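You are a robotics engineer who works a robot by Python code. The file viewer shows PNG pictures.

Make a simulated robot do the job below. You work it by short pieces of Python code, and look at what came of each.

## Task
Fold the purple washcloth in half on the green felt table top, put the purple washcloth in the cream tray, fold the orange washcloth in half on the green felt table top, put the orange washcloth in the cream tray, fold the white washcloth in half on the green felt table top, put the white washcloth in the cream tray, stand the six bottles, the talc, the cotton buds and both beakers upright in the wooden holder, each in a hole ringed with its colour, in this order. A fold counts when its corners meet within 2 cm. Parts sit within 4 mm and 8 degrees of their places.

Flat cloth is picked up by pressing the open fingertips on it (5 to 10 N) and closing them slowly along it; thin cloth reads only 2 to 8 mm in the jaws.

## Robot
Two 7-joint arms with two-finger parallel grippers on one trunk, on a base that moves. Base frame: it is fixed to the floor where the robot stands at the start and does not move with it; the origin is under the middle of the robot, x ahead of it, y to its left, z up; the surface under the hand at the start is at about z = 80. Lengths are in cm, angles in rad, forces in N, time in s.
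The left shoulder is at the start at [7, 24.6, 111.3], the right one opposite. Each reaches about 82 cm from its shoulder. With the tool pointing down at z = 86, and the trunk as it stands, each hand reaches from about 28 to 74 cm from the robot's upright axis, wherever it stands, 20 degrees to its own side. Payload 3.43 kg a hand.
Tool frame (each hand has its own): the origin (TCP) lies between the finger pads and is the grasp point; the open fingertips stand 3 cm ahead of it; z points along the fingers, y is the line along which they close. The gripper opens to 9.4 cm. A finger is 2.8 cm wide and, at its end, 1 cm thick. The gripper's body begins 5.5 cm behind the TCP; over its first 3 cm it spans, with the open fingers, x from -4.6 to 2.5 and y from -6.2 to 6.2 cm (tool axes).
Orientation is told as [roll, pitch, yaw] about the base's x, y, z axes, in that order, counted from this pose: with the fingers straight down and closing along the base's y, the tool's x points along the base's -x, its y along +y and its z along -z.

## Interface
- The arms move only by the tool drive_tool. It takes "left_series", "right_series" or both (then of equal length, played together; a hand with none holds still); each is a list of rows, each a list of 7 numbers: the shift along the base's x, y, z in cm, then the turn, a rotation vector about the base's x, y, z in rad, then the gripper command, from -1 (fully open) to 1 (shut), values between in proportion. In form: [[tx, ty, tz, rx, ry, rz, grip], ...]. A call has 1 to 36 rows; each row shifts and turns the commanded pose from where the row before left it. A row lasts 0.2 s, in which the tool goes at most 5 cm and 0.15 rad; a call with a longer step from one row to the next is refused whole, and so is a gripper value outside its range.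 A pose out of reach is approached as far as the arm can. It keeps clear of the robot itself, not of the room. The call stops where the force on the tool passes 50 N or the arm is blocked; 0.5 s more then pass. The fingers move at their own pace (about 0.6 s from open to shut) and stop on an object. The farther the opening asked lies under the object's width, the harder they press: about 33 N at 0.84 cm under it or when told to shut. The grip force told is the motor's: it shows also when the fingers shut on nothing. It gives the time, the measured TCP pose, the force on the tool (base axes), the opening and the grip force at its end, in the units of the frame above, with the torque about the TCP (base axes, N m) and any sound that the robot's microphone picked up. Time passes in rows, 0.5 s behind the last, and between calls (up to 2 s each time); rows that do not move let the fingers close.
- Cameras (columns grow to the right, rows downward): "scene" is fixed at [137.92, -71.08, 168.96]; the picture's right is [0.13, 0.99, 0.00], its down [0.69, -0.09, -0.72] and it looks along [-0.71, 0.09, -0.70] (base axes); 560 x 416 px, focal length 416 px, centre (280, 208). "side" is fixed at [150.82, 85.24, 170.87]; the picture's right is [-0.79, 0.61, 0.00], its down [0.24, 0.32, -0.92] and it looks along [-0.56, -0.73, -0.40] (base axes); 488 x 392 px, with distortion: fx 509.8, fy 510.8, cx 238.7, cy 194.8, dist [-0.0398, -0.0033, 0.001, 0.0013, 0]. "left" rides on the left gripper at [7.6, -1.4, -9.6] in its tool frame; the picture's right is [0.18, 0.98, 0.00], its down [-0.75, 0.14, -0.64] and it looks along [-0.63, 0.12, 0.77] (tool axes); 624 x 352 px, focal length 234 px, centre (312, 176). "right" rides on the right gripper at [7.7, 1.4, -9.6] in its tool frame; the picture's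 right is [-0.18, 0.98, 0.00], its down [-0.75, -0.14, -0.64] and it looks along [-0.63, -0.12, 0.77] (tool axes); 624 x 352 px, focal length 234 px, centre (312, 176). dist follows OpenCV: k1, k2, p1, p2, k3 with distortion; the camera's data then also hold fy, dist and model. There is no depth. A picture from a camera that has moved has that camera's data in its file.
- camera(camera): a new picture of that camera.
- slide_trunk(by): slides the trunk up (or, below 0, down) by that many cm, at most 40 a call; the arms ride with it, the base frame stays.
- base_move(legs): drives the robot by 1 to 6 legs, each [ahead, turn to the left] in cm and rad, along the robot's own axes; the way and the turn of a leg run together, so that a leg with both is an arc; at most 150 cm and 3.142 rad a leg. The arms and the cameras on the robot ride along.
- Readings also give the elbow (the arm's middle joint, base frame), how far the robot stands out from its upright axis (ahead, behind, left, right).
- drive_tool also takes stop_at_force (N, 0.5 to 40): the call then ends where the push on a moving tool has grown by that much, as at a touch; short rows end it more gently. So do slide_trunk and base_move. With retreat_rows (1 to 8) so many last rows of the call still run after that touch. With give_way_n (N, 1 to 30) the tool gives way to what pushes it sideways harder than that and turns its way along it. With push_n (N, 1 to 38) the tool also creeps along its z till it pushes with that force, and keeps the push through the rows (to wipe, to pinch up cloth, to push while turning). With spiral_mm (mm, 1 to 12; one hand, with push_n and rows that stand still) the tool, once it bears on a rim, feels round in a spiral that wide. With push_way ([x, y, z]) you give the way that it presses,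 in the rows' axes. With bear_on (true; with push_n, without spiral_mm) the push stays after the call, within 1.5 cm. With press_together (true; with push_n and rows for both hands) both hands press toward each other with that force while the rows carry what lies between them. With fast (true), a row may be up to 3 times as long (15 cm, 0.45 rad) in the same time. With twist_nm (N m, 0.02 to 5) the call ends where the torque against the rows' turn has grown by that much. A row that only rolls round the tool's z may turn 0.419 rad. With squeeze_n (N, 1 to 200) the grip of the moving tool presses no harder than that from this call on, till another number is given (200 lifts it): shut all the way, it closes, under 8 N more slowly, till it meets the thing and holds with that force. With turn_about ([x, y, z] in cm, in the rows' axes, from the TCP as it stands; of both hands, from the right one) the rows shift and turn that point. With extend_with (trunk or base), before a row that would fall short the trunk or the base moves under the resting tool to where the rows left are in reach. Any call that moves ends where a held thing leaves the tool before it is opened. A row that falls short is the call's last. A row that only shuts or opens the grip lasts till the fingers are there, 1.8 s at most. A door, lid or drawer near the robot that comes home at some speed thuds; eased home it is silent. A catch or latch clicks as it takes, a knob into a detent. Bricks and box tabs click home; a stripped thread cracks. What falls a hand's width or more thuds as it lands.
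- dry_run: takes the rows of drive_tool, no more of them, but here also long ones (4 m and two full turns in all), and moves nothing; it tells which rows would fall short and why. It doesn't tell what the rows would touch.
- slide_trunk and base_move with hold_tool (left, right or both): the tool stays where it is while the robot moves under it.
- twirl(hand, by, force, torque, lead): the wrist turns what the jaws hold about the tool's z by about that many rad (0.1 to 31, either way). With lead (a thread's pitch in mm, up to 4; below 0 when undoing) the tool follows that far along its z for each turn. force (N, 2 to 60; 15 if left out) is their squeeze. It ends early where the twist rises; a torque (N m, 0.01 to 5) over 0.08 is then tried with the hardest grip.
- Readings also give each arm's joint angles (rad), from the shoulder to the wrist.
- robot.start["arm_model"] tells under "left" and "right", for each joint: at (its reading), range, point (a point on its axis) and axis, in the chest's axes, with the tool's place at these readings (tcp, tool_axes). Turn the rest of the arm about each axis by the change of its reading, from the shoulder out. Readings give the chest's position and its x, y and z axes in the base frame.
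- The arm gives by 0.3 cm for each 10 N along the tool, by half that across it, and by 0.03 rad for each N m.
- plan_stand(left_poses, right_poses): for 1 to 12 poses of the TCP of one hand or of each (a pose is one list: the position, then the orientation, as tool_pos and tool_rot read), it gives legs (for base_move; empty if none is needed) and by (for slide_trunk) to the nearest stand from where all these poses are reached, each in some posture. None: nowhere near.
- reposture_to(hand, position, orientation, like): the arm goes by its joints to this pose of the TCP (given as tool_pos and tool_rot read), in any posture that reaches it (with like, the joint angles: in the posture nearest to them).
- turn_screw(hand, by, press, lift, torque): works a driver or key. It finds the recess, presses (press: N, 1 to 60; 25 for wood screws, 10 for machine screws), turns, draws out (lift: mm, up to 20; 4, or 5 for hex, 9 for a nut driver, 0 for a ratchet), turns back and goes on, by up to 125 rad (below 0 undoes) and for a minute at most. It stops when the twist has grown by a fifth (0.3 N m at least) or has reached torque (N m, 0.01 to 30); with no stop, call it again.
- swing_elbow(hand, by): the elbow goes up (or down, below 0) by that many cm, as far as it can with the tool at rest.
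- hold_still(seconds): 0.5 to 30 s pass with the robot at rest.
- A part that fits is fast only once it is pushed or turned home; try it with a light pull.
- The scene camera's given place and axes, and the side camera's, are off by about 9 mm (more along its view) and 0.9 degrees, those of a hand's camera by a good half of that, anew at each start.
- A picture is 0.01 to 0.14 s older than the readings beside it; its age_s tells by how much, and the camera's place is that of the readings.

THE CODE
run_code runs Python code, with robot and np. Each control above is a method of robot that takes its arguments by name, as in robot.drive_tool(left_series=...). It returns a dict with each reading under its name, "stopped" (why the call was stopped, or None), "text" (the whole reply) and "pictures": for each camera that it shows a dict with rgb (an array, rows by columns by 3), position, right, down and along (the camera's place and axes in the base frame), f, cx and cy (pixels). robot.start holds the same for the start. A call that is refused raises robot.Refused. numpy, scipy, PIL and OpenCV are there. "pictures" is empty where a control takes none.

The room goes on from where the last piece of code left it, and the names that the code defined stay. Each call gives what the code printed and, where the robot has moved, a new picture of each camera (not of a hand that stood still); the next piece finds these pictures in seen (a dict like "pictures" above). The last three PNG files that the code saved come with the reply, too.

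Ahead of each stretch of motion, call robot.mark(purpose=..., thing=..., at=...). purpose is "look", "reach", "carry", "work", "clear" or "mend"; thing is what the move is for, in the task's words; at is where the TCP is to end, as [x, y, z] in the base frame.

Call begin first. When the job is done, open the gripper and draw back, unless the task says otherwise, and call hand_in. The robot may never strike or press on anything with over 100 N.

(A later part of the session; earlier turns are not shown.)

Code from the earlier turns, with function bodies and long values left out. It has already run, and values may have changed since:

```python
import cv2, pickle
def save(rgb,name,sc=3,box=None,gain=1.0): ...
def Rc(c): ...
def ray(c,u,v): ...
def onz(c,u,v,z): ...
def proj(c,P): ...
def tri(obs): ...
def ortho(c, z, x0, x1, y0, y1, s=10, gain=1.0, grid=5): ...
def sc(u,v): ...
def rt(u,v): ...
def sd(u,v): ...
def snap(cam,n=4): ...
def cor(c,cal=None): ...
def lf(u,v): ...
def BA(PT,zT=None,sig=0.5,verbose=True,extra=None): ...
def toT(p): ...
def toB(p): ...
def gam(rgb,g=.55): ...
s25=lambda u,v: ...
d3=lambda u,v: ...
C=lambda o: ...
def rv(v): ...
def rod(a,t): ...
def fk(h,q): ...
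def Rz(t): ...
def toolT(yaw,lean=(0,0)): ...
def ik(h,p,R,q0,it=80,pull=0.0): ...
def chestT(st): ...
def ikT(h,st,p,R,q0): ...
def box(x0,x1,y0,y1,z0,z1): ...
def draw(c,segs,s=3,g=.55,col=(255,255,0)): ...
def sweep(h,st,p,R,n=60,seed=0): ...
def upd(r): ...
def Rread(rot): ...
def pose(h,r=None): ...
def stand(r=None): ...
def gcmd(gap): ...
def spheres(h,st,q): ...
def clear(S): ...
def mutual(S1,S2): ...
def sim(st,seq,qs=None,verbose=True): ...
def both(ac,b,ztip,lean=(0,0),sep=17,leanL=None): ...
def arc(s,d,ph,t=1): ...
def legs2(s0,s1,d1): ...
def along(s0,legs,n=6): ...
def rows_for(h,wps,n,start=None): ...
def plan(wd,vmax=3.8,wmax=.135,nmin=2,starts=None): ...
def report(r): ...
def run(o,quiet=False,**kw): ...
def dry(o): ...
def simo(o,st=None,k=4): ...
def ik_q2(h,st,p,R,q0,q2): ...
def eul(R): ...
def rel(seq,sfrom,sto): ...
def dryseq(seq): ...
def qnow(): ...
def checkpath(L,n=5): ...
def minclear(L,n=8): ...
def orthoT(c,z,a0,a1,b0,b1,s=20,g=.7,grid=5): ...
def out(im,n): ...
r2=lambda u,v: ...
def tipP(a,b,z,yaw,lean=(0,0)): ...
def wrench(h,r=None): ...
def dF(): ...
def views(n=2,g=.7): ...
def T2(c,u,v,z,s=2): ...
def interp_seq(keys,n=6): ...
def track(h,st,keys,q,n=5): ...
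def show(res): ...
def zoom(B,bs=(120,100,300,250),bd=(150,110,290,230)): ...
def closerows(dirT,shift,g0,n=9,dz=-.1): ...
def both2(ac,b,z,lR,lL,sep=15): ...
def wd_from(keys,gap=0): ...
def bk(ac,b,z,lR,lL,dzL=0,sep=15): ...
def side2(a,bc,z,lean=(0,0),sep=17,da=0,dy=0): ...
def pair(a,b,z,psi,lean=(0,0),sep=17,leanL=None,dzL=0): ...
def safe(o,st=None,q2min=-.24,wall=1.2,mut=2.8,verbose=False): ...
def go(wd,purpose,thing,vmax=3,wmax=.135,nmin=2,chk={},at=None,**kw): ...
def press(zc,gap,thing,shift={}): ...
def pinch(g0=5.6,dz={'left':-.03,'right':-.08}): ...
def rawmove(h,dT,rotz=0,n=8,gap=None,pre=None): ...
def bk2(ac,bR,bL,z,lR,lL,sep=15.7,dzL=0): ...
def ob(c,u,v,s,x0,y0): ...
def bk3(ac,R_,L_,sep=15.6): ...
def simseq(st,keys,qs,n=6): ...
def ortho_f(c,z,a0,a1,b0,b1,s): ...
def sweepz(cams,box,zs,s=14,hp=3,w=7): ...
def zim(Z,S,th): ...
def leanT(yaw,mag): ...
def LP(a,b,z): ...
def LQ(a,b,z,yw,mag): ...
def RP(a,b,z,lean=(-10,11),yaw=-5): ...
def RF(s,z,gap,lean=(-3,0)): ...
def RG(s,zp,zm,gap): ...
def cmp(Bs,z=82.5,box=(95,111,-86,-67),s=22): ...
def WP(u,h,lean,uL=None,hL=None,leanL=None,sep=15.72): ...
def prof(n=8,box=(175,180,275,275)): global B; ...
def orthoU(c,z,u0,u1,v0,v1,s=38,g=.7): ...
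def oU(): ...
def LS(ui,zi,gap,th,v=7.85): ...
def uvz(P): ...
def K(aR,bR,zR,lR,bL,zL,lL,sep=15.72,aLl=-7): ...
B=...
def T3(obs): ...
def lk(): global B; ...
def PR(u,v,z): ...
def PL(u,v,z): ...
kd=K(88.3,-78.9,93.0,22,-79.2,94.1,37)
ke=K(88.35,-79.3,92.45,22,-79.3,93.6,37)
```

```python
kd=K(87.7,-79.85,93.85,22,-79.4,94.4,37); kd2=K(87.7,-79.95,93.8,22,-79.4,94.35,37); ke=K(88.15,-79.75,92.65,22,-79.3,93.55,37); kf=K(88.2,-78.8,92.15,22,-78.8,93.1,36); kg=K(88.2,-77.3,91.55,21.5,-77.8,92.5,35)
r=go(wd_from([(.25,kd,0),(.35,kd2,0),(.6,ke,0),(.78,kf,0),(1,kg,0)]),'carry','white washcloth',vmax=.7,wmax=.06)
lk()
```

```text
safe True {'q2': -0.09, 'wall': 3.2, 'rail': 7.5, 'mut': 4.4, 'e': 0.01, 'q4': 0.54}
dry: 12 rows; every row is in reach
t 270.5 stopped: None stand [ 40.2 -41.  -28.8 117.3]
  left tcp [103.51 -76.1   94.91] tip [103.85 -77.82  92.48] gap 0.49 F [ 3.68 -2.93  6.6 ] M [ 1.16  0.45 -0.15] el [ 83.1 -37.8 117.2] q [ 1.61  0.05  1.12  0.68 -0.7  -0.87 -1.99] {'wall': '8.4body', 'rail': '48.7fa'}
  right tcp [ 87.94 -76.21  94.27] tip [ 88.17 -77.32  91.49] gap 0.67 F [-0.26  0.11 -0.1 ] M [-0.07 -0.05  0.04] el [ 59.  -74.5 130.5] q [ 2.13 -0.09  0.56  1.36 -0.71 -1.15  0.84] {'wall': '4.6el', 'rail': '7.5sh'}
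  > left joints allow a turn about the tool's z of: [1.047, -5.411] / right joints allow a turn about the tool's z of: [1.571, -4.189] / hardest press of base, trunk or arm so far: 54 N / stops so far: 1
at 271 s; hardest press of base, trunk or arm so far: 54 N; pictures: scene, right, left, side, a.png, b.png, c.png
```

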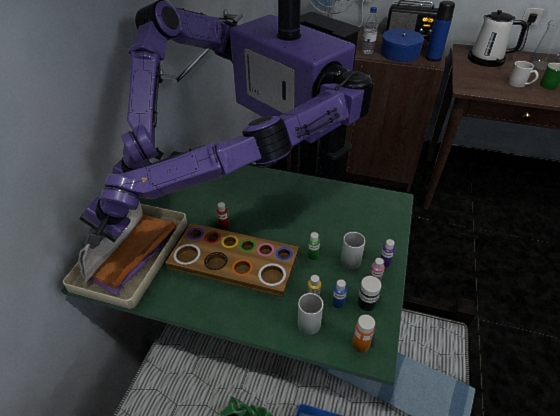

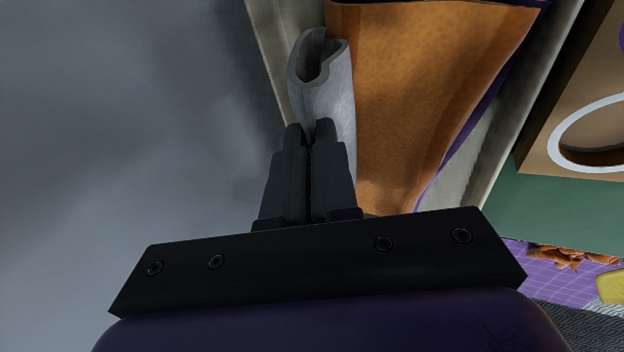

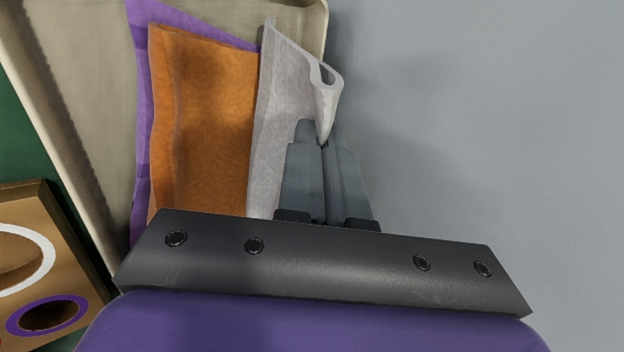

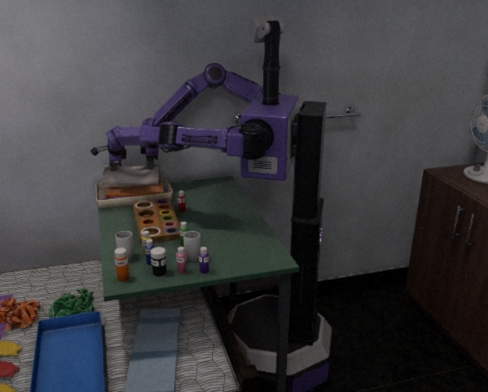

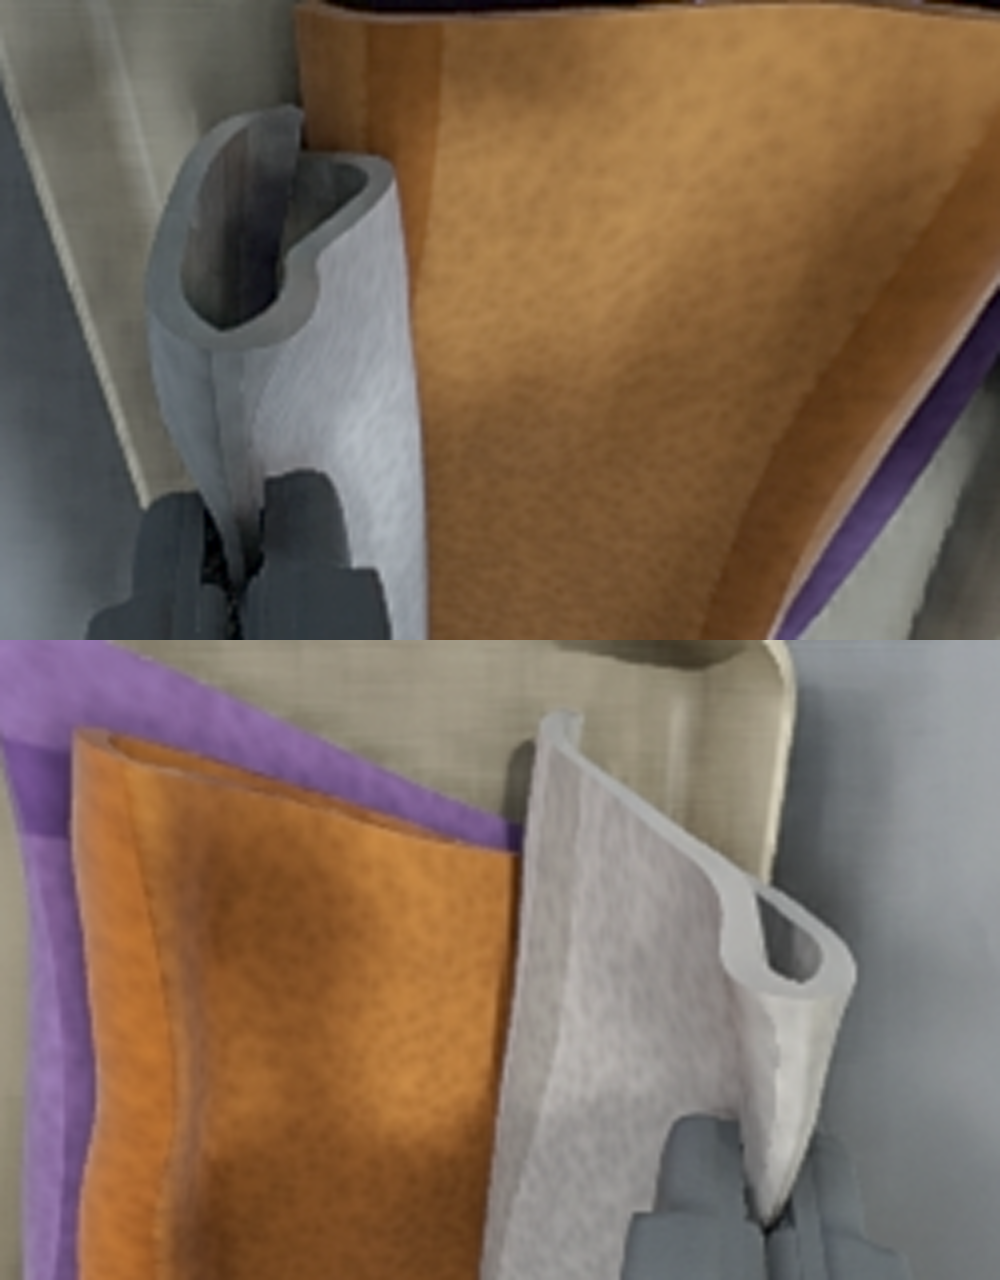

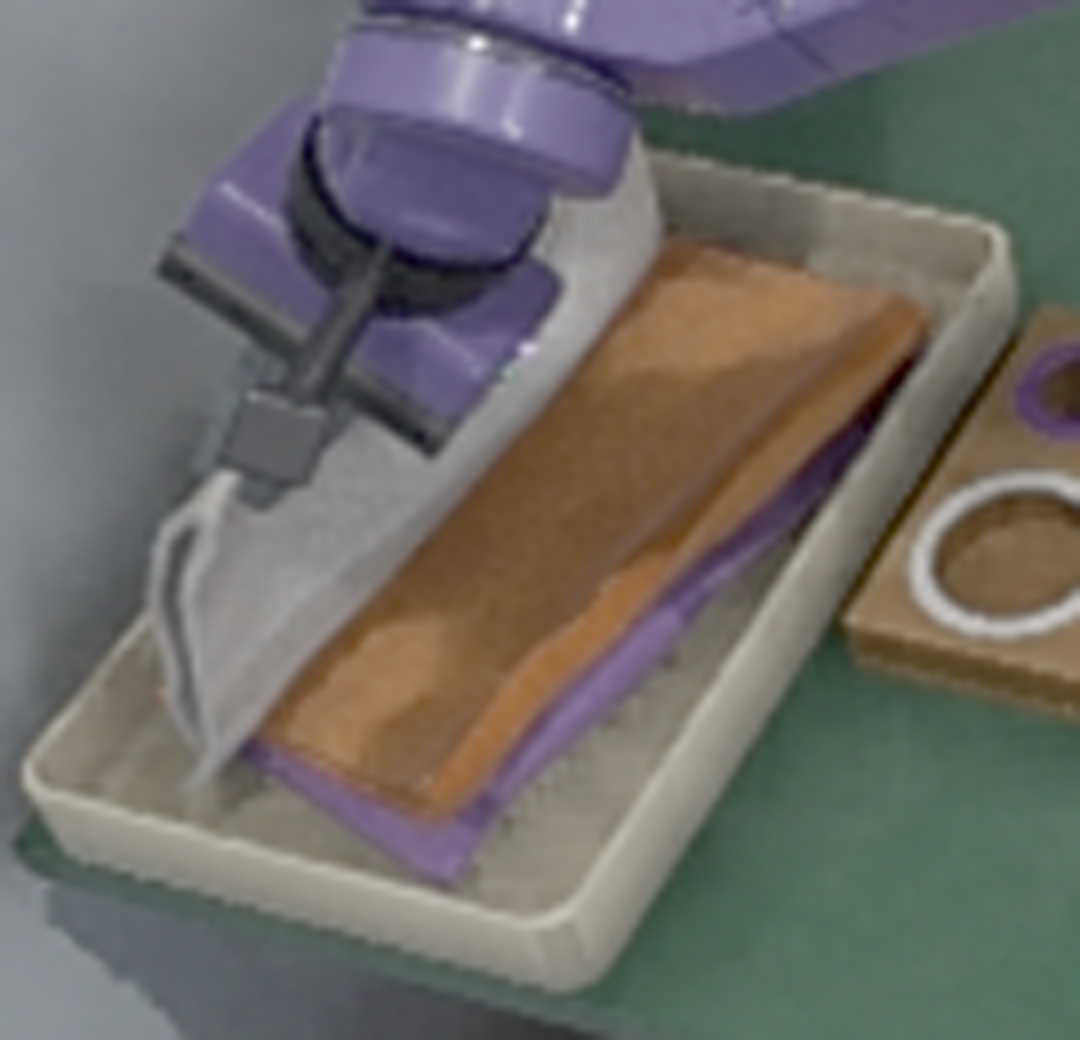

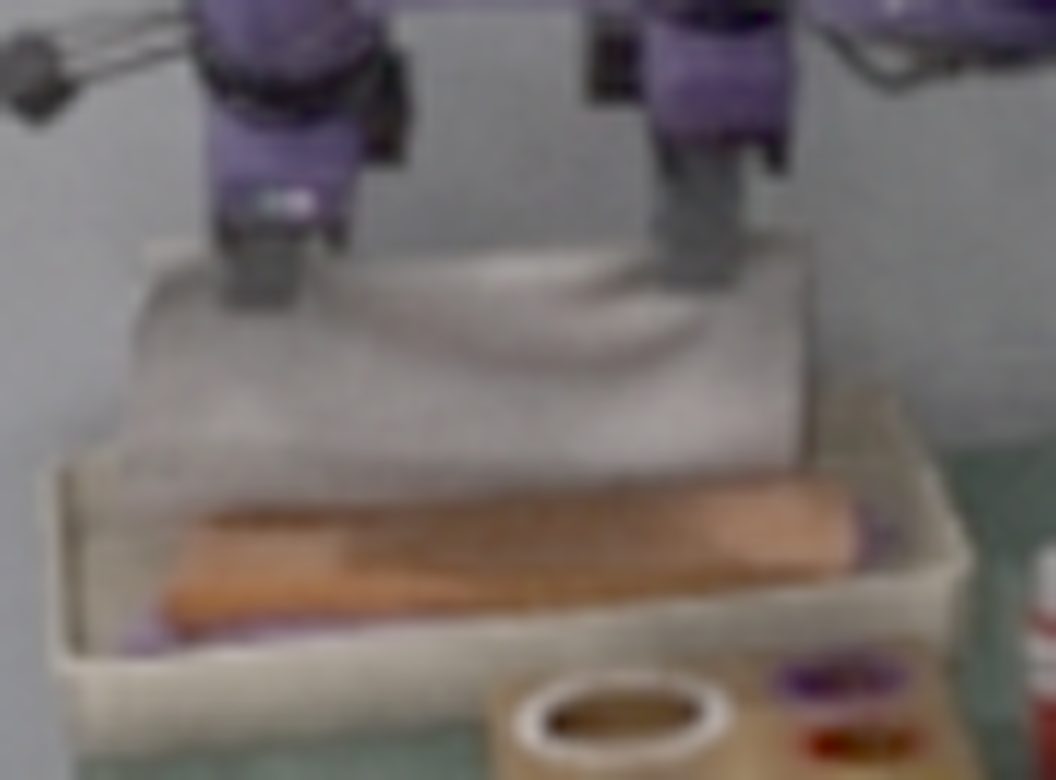

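```python
for z in (82.8,83.2,83.6): print('Rt',PR(300,110,z))
print('foot seen at',PR(300,153,83.0),'limit',PR(195,150,83.0),'belly',PR(392,170,84.3))
print('Lb',T3([ob(B['left'],578,712-640,4,130,0),ob(B['scene'],192,790,8,60,185),ob(B['side'],108,525,12,92,145)]))
print('orange edge',PR(298,10,82.6),PR(302,80,82.6))
save(gam(snap('right',8)['rgb'],.55),'a.png',10,(270,0,380,100))
save(gam(snap('scene',8)['rgb']),'b.png',20,(66,235,116,290))
save(gam(snap('left',8)['rgb'],.9),'c.png',9,(240,0,360,110))
```

```text
Rt [ 84.19 -78.76  82.8 ]
Rt [ 84.1  -78.61  83.2 ]
Rt [ 84.01 -78.46  83.6 ]
foot seen at [ 84.87 -78.81  83.  ] limit [ 84.59 -81.02  83.  ] belly [ 84.96 -76.65  84.3 ]
Lb (array([109.95, -79.49,  83.03]), [array([-2.8,  1.2]), array([-1. ,  0.1]), array([ 0. , -0.1])])
orange edge [ 82.69 -78.6   82.6 ] [ 83.76 -78.71  82.6 ]
at 271 s; hardest press of base, trunk or arm so far: 54 N; pictures: a.png, b.png, c.png
```

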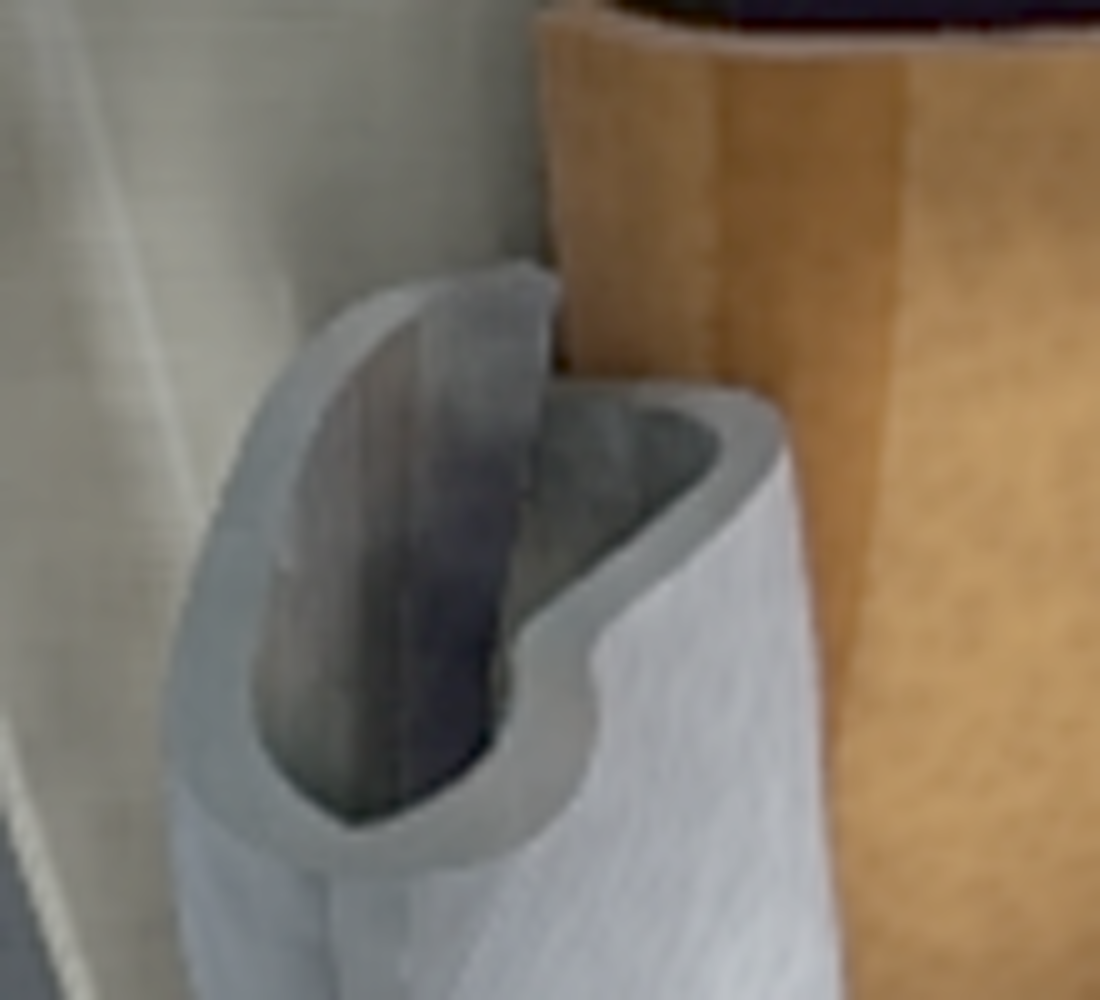

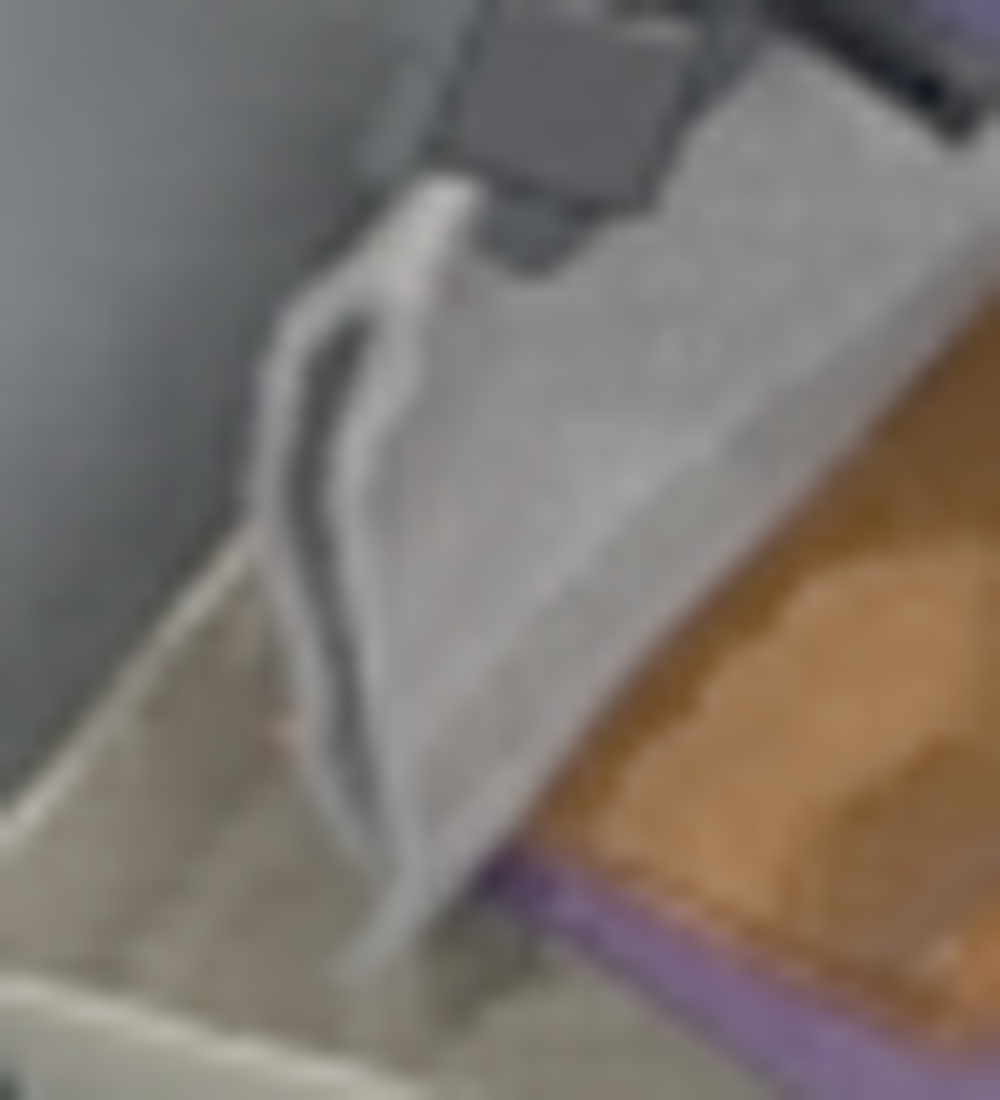

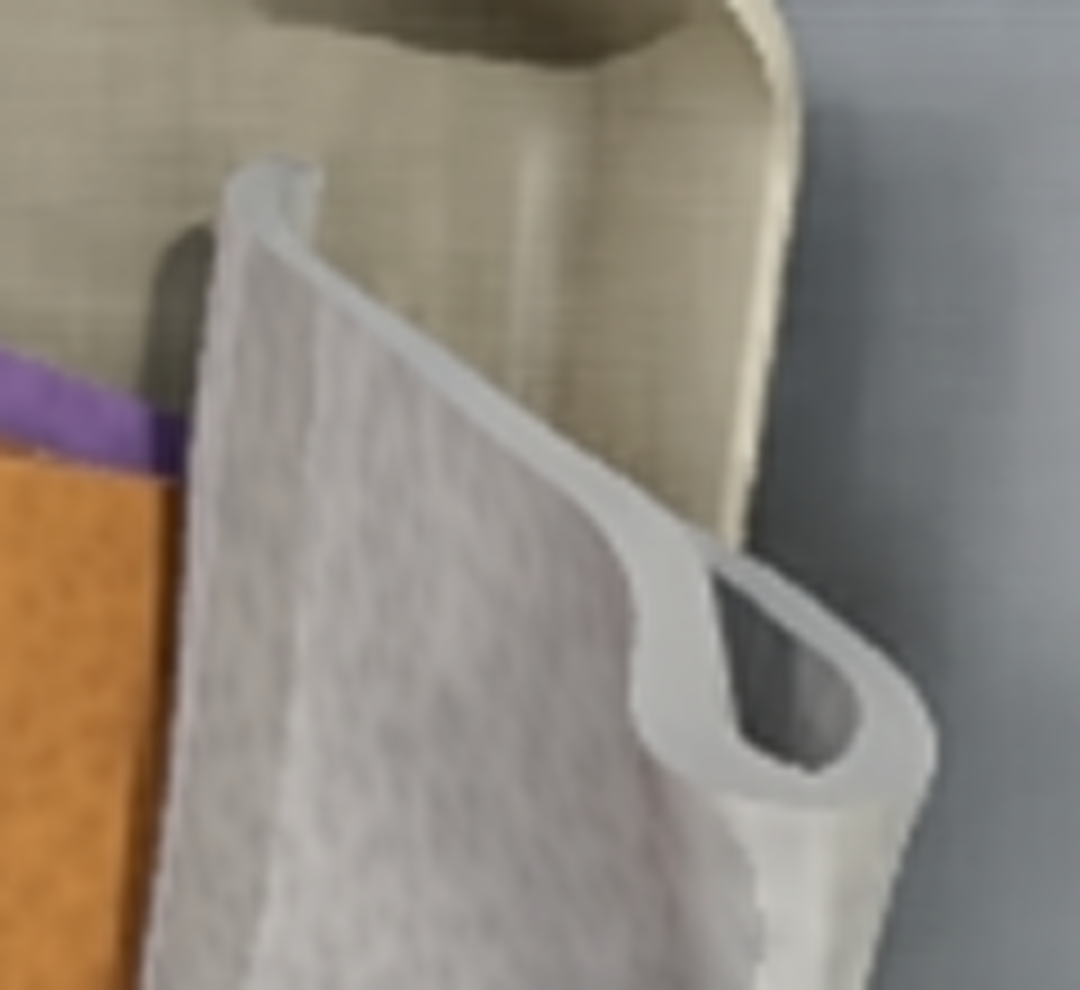

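```python
ka=K(88.2,-75.6,91.45,21.5,-76.2,92.35,34); kb=K(88.2,-74.0,90.8,21.5,-74.5,91.7,32); kc=K(88.2,-71.9,88.9,21.5,-72.0,89.6,30)
r=go(wd_from([(.3,ka,0),(.58,kb,0),(1,kc,0)]),'carry','white washcloth',vmax=.9,wmax=.06)
lk()
```

```text
safe True {'q2': -0.21, 'wall': 4.5, 'rail': 7.5, 'mut': 4.1, 'e': 0.01, 'q4': 0.67}
dry: 11 rows; every row is in reach
t 273.2 stopped: None stand [ 40.2 -41.  -28.8 117.3]
  left tcp [103.55 -70.49  92.21] tip [103.91 -71.98  89.63] gap 0.49 F [ 4.42 -2.63  6.7 ] M [ 0.93  0.57 -0.17] el [ 85.4 -33.2 118.7] q [ 1.67  0.22  1.05  0.95 -0.81 -0.82 -1.88] {'wall': '13.3body', 'rail': '51.1sh'}
  right tcp [ 87.94 -70.81  91.69] tip [ 88.19 -71.9   88.91] gap 0.67 F [-0.3  0.2  0. ] M [-0.08 -0.07  0.05] el [ 60.4 -71.4 129.4] q [ 2.1  -0.21  0.57  1.35 -0.69 -1.11  0.94] {'wall': '7.7el', 'rail': '7.5sh'}
  > left joints allow a turn about the tool's z of: [1.222, -5.585] / right joints allow a turn about the tool's z of: [0.873, -4.189] / hardest press of base, trunk or arm so far: 54 N / stops so far: 1
at 273 s; hardest press of base, trunk or arm so far: 54 N; pictures: scene, right, left, side, a.png, b.png, c.png
```

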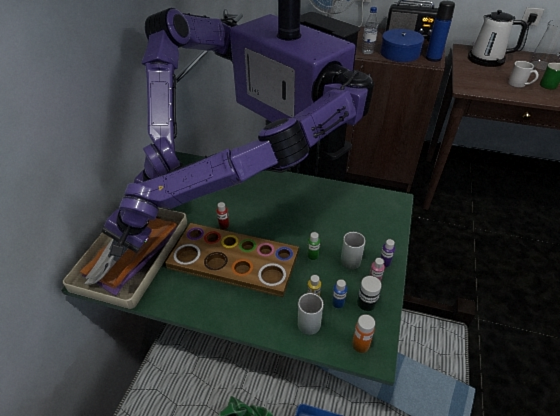

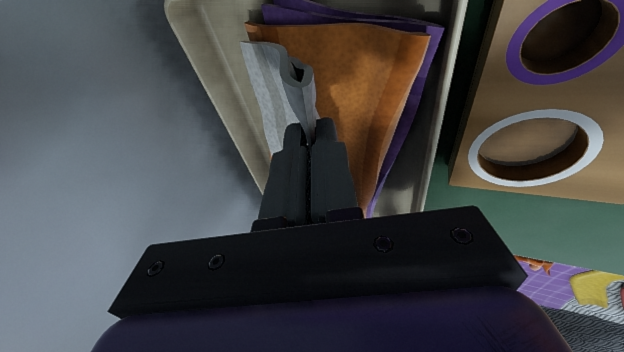

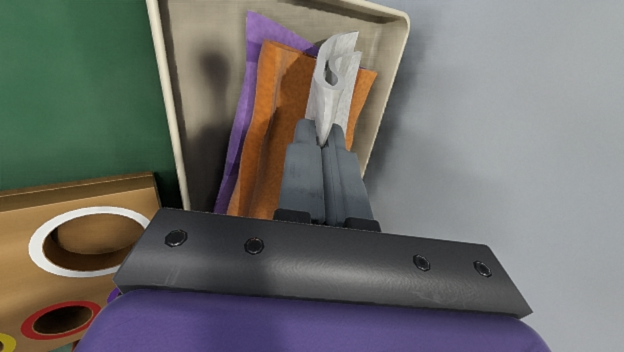

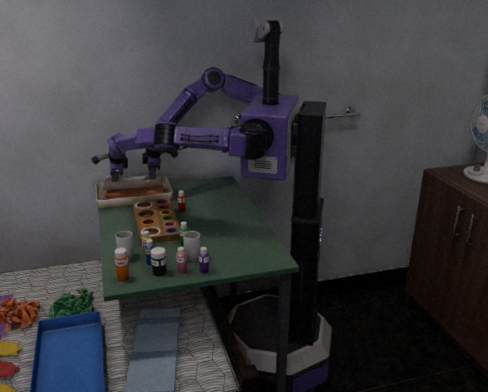

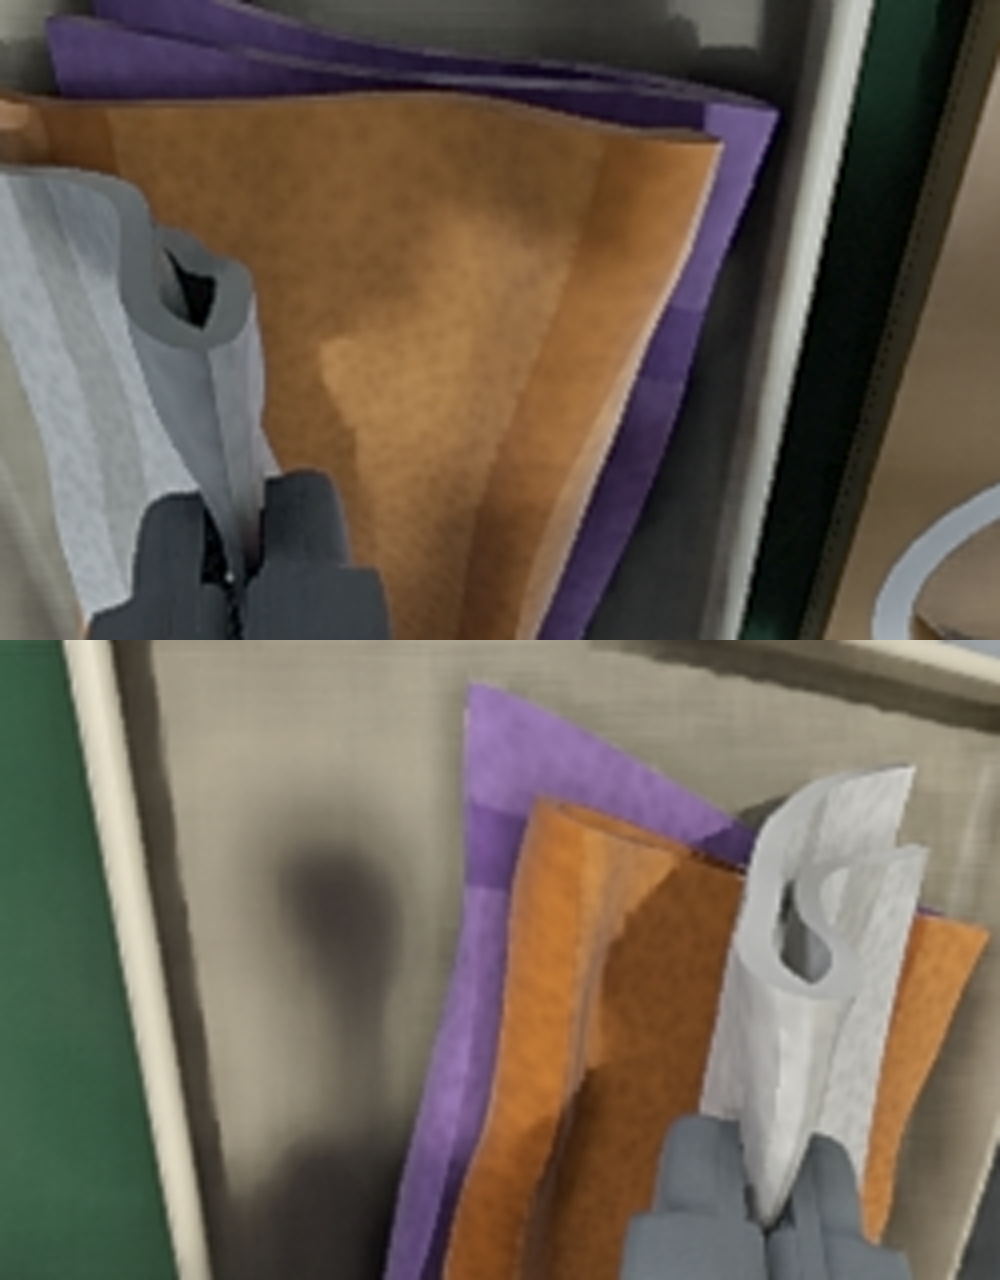

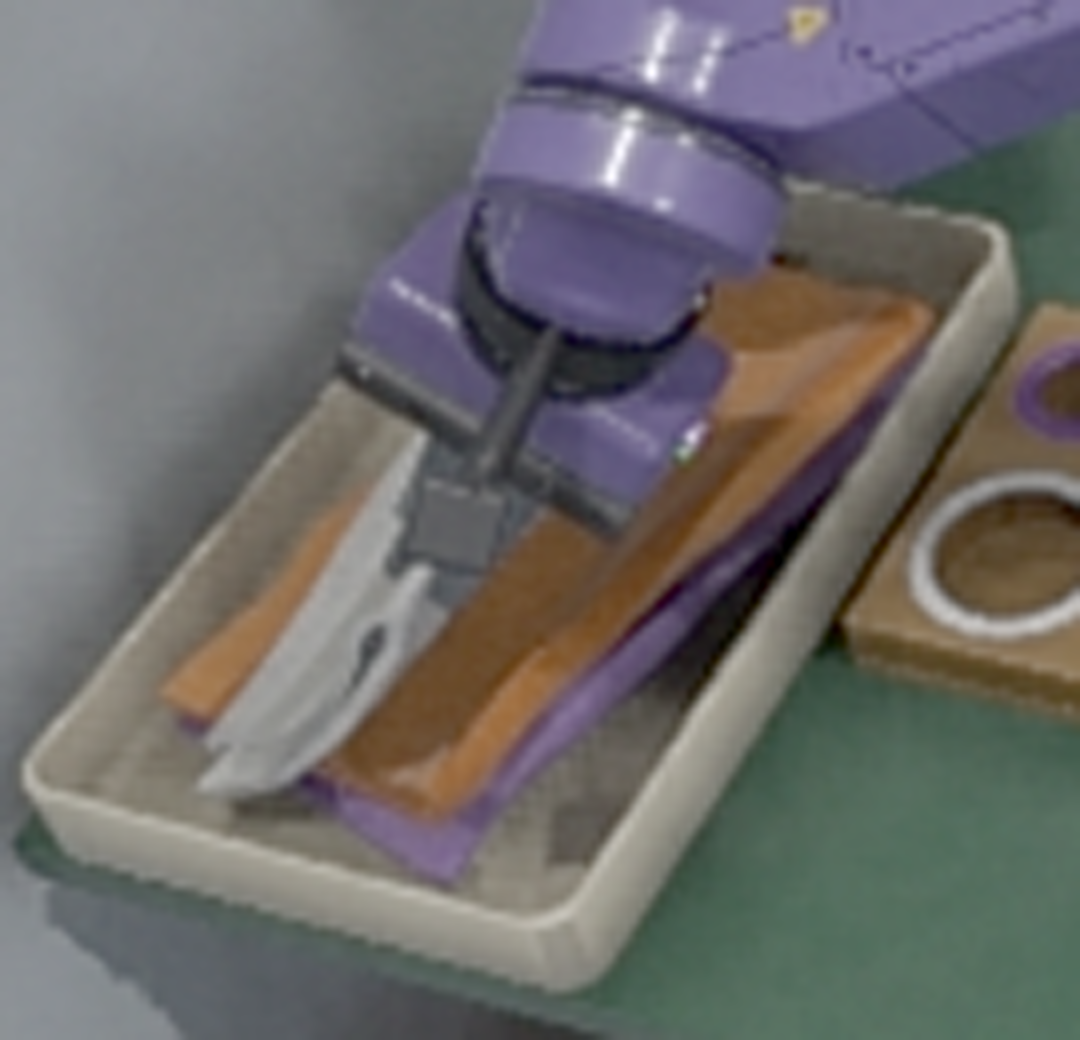

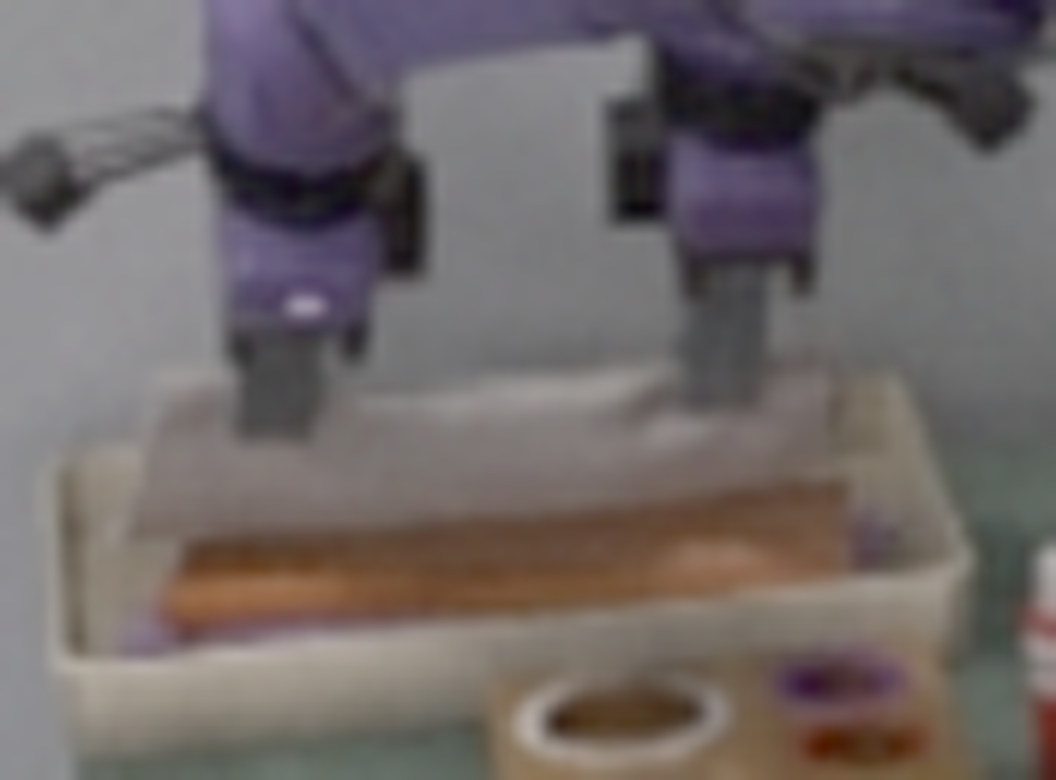

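```python
Br=snap('right',8); Bl=snap('left',8); Bs=snap('scene',8)
save(gam(Br['rgb'],.6),'a.png',9,(215,0,345,130)); save(gam(Bl['rgb'],1.1),'c.png',10,(290,10,400,110)); save(gam(Bs['rgb']),'b.png',20,(72,245,122,295))
print('Lb',T3([ob(B['left'],913,768-640,4,130,0),ob(B['scene'],198,790,8,60,185)]))
print('Lt',T3([ob(B['left'],926,848-640,4,130,0),ob(B['scene'],205,745,8,60,185)]))
for z in (83,83.5): print(z,'Lb',PL(913,768,z),'Lt',PL(926,848,z),'orange',PL(990,930,z))
for z in (83,83.5): print(z,'Rt',np.round(toT(onz(cor(B['right']),241,41.5,z)),2))
```

```text
Lb (array([110.17, -78.58,  83.76]), [array([-0.5, -0.2]), array([-0.1, -0.1])])
Lt (array([108.83, -79.08,  84.17]), [array([-0.1, -0.1]), array([-0., -0.])])
83 Lb [110.17 -79.29  83.  ] Lt [108.75 -80.16  83.  ] orange [107.17 -82.83  83.  ]
83.5 Lb [110.17 -78.86  83.5 ] Lt [108.78 -79.7   83.5 ] orange [107.25 -82.3   83.5 ]
83 Rt [ 83.73 -79.12  83.  ]
83.5 Rt [ 83.6  -78.73  83.5 ]
at 273 s; hardest press of base, trunk or arm so far: 54 N; pictures: a.png, c.png, b.png
```

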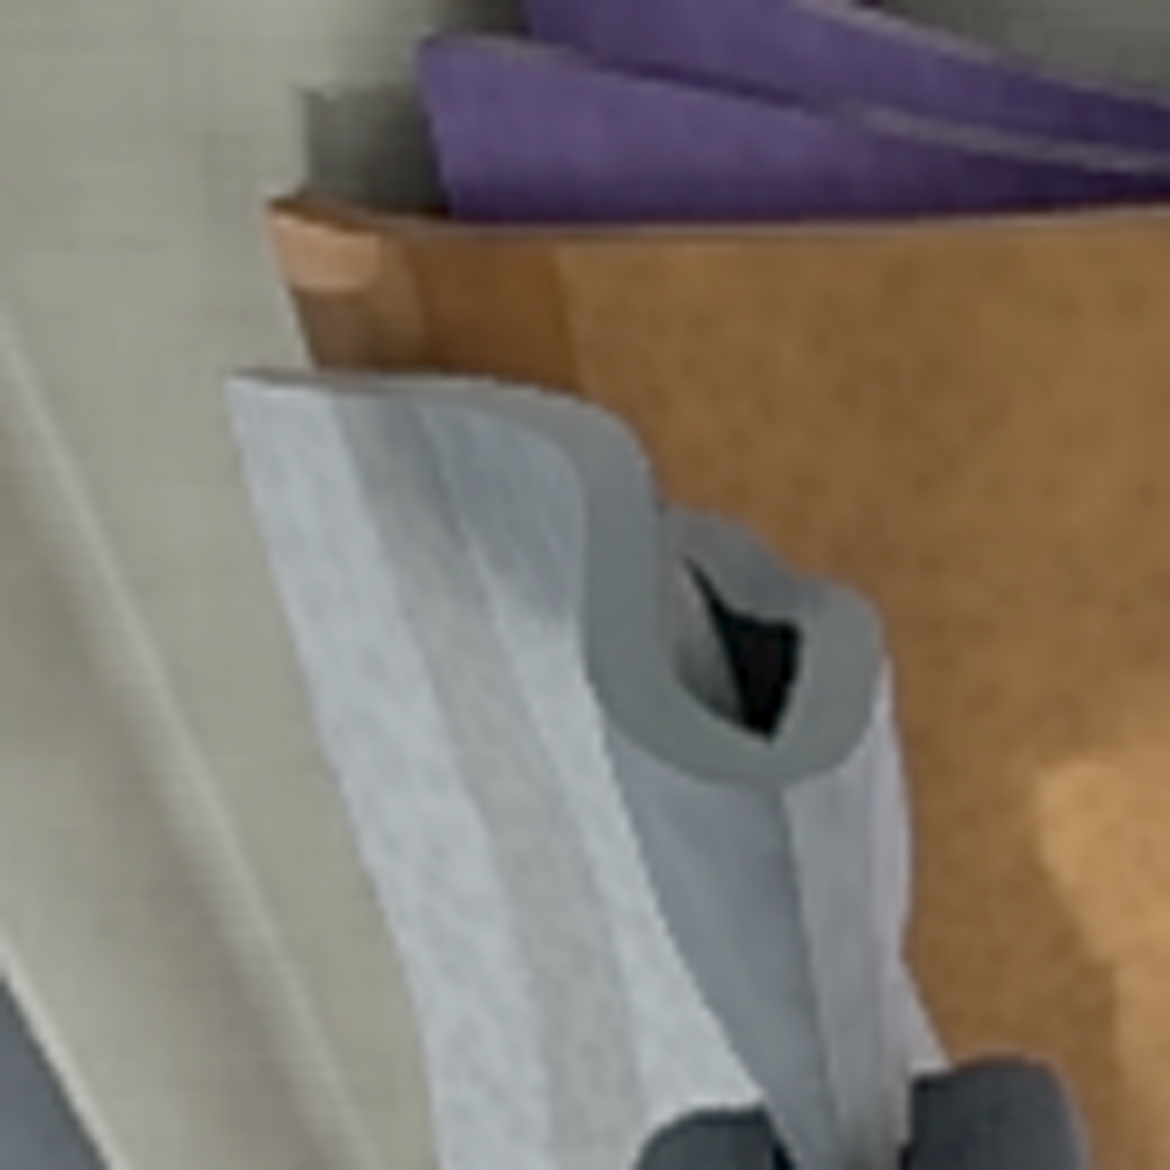

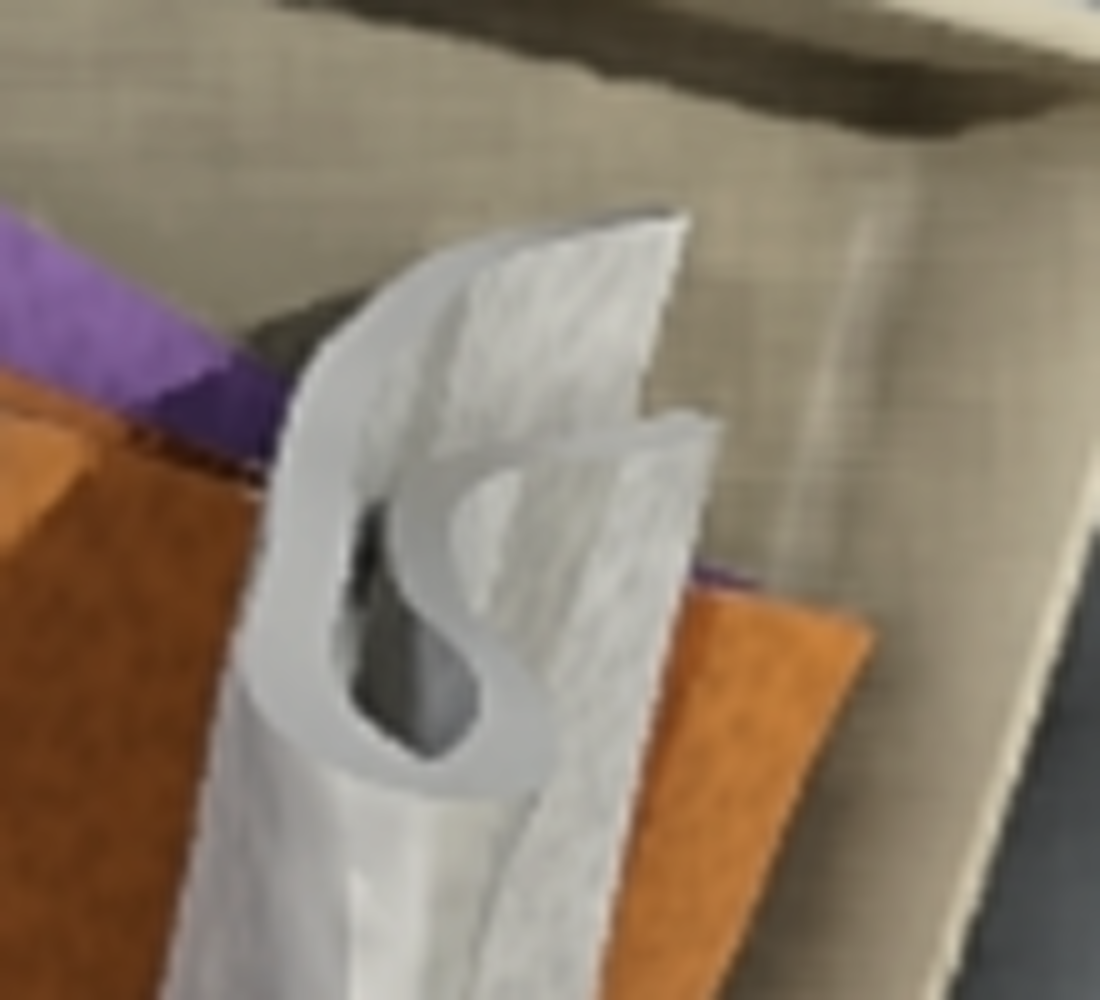

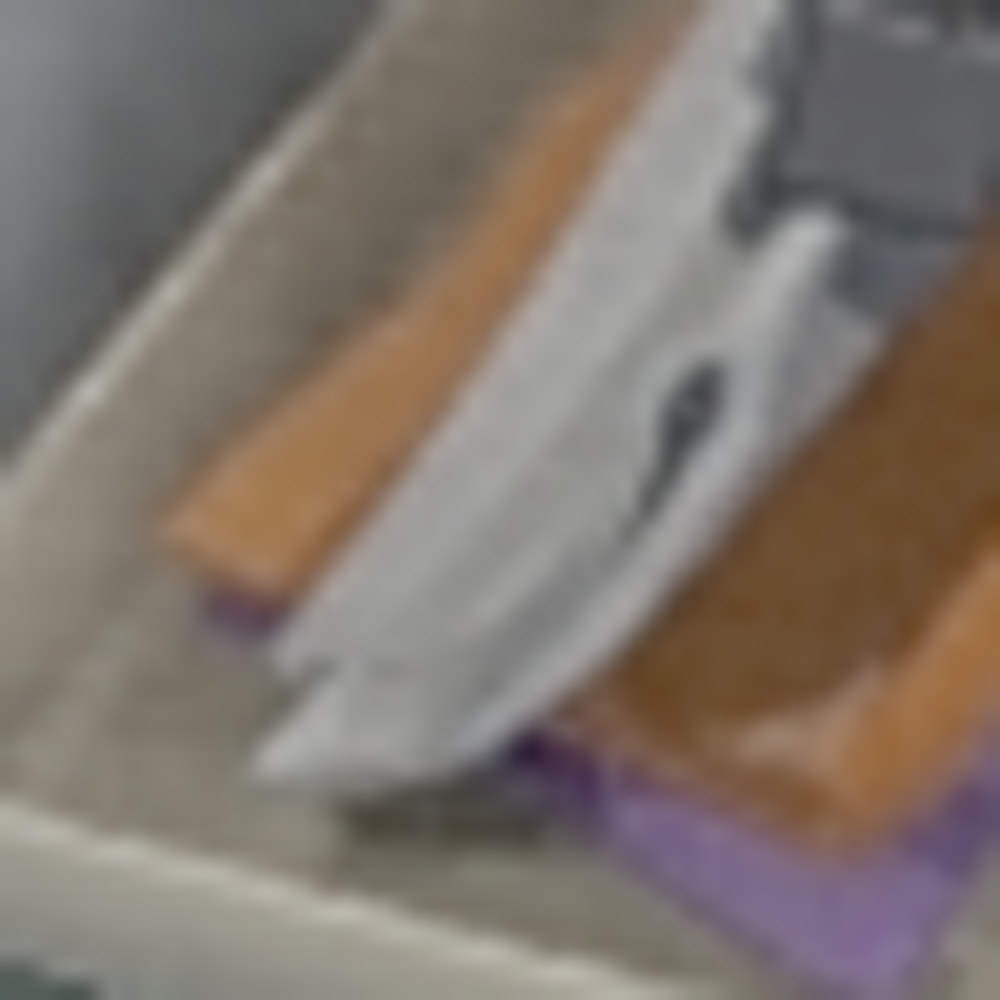

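```python
ka=K(88.2,-71.0,87.1,18,-70.9,87.7,27); kb=K(88.2,-70.4,85.2,14,-70.2,85.6,23)
r=go(wd_from([(.5,ka,0),(1,kb,0)]),'carry','white washcloth',vmax=.8,wmax=.06)
def lk2():
    global B
    B={k:snap(k,4) for k in['right','left','scene','side']}
    out(np.vstack([cv2.resize(gam(B['right']['rgb'][:160,150:400],.6),None,fx=4,fy=4,interpolation=cv2.INTER_CUBIC),cv2.resize(gam(B['left']['rgb'][:160,220:470],1),None,fx=4,fy=4,interpolation=cv2.INTER_CUBIC)]),'a.png')
    save(gam(B['scene']['rgb']),'b.png',8,(60,185,195,315)); save(gam(B['side']['rgb']),'c.png',12,(92,145,180,210))
lk2()
```

```text
safe True {'q2': -0.22, 'wall': 6.0, 'rail': 7.5, 'mut': 4.0, 'e': 0.01, 'q4': 0.87}
dry: 8 rows; every row is in reach
t 275.2 stopped: None stand [ 40.2 -41.  -28.8 117.4]
  left tcp [103.54 -69.03  88.33] tip [103.9  -70.19  85.59] gap 0.49 F [ 4.77 -2.7   6.8 ] M [ 0.83  0.65 -0.15] el [ 84.7 -34.8 117.3] q [ 1.62  0.16  0.99  0.87 -0.81 -0.89 -1.85] {'wall': '13.8body', 'rail': '50.8fa'}
  right tcp [ 87.93 -69.61  88.1 ] tip [ 88.19 -70.34  85.2 ] gap 0.67 F [-0.36  0.61  0.2 ] M [-0.13 -0.06  0.05] el [ 61.  -73.2 127. ] q [ 2.   -0.16  0.6   1.32 -0.72 -1.03  0.88] {'wall': '5.9el', 'rail': '7.6sh'}
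  > left joints allow a turn about the tool's z of: [1.222, -5.585] / right joints allow a turn about the tool's z of: [1.396, -4.189] / hardest press of base, trunk or arm so far: 54 N / stops so far: 1
at 275 s; hardest press of base, trunk or arm so far: 54 N; pictures: scene, right, left, side, a.png, b.png, c.png
```

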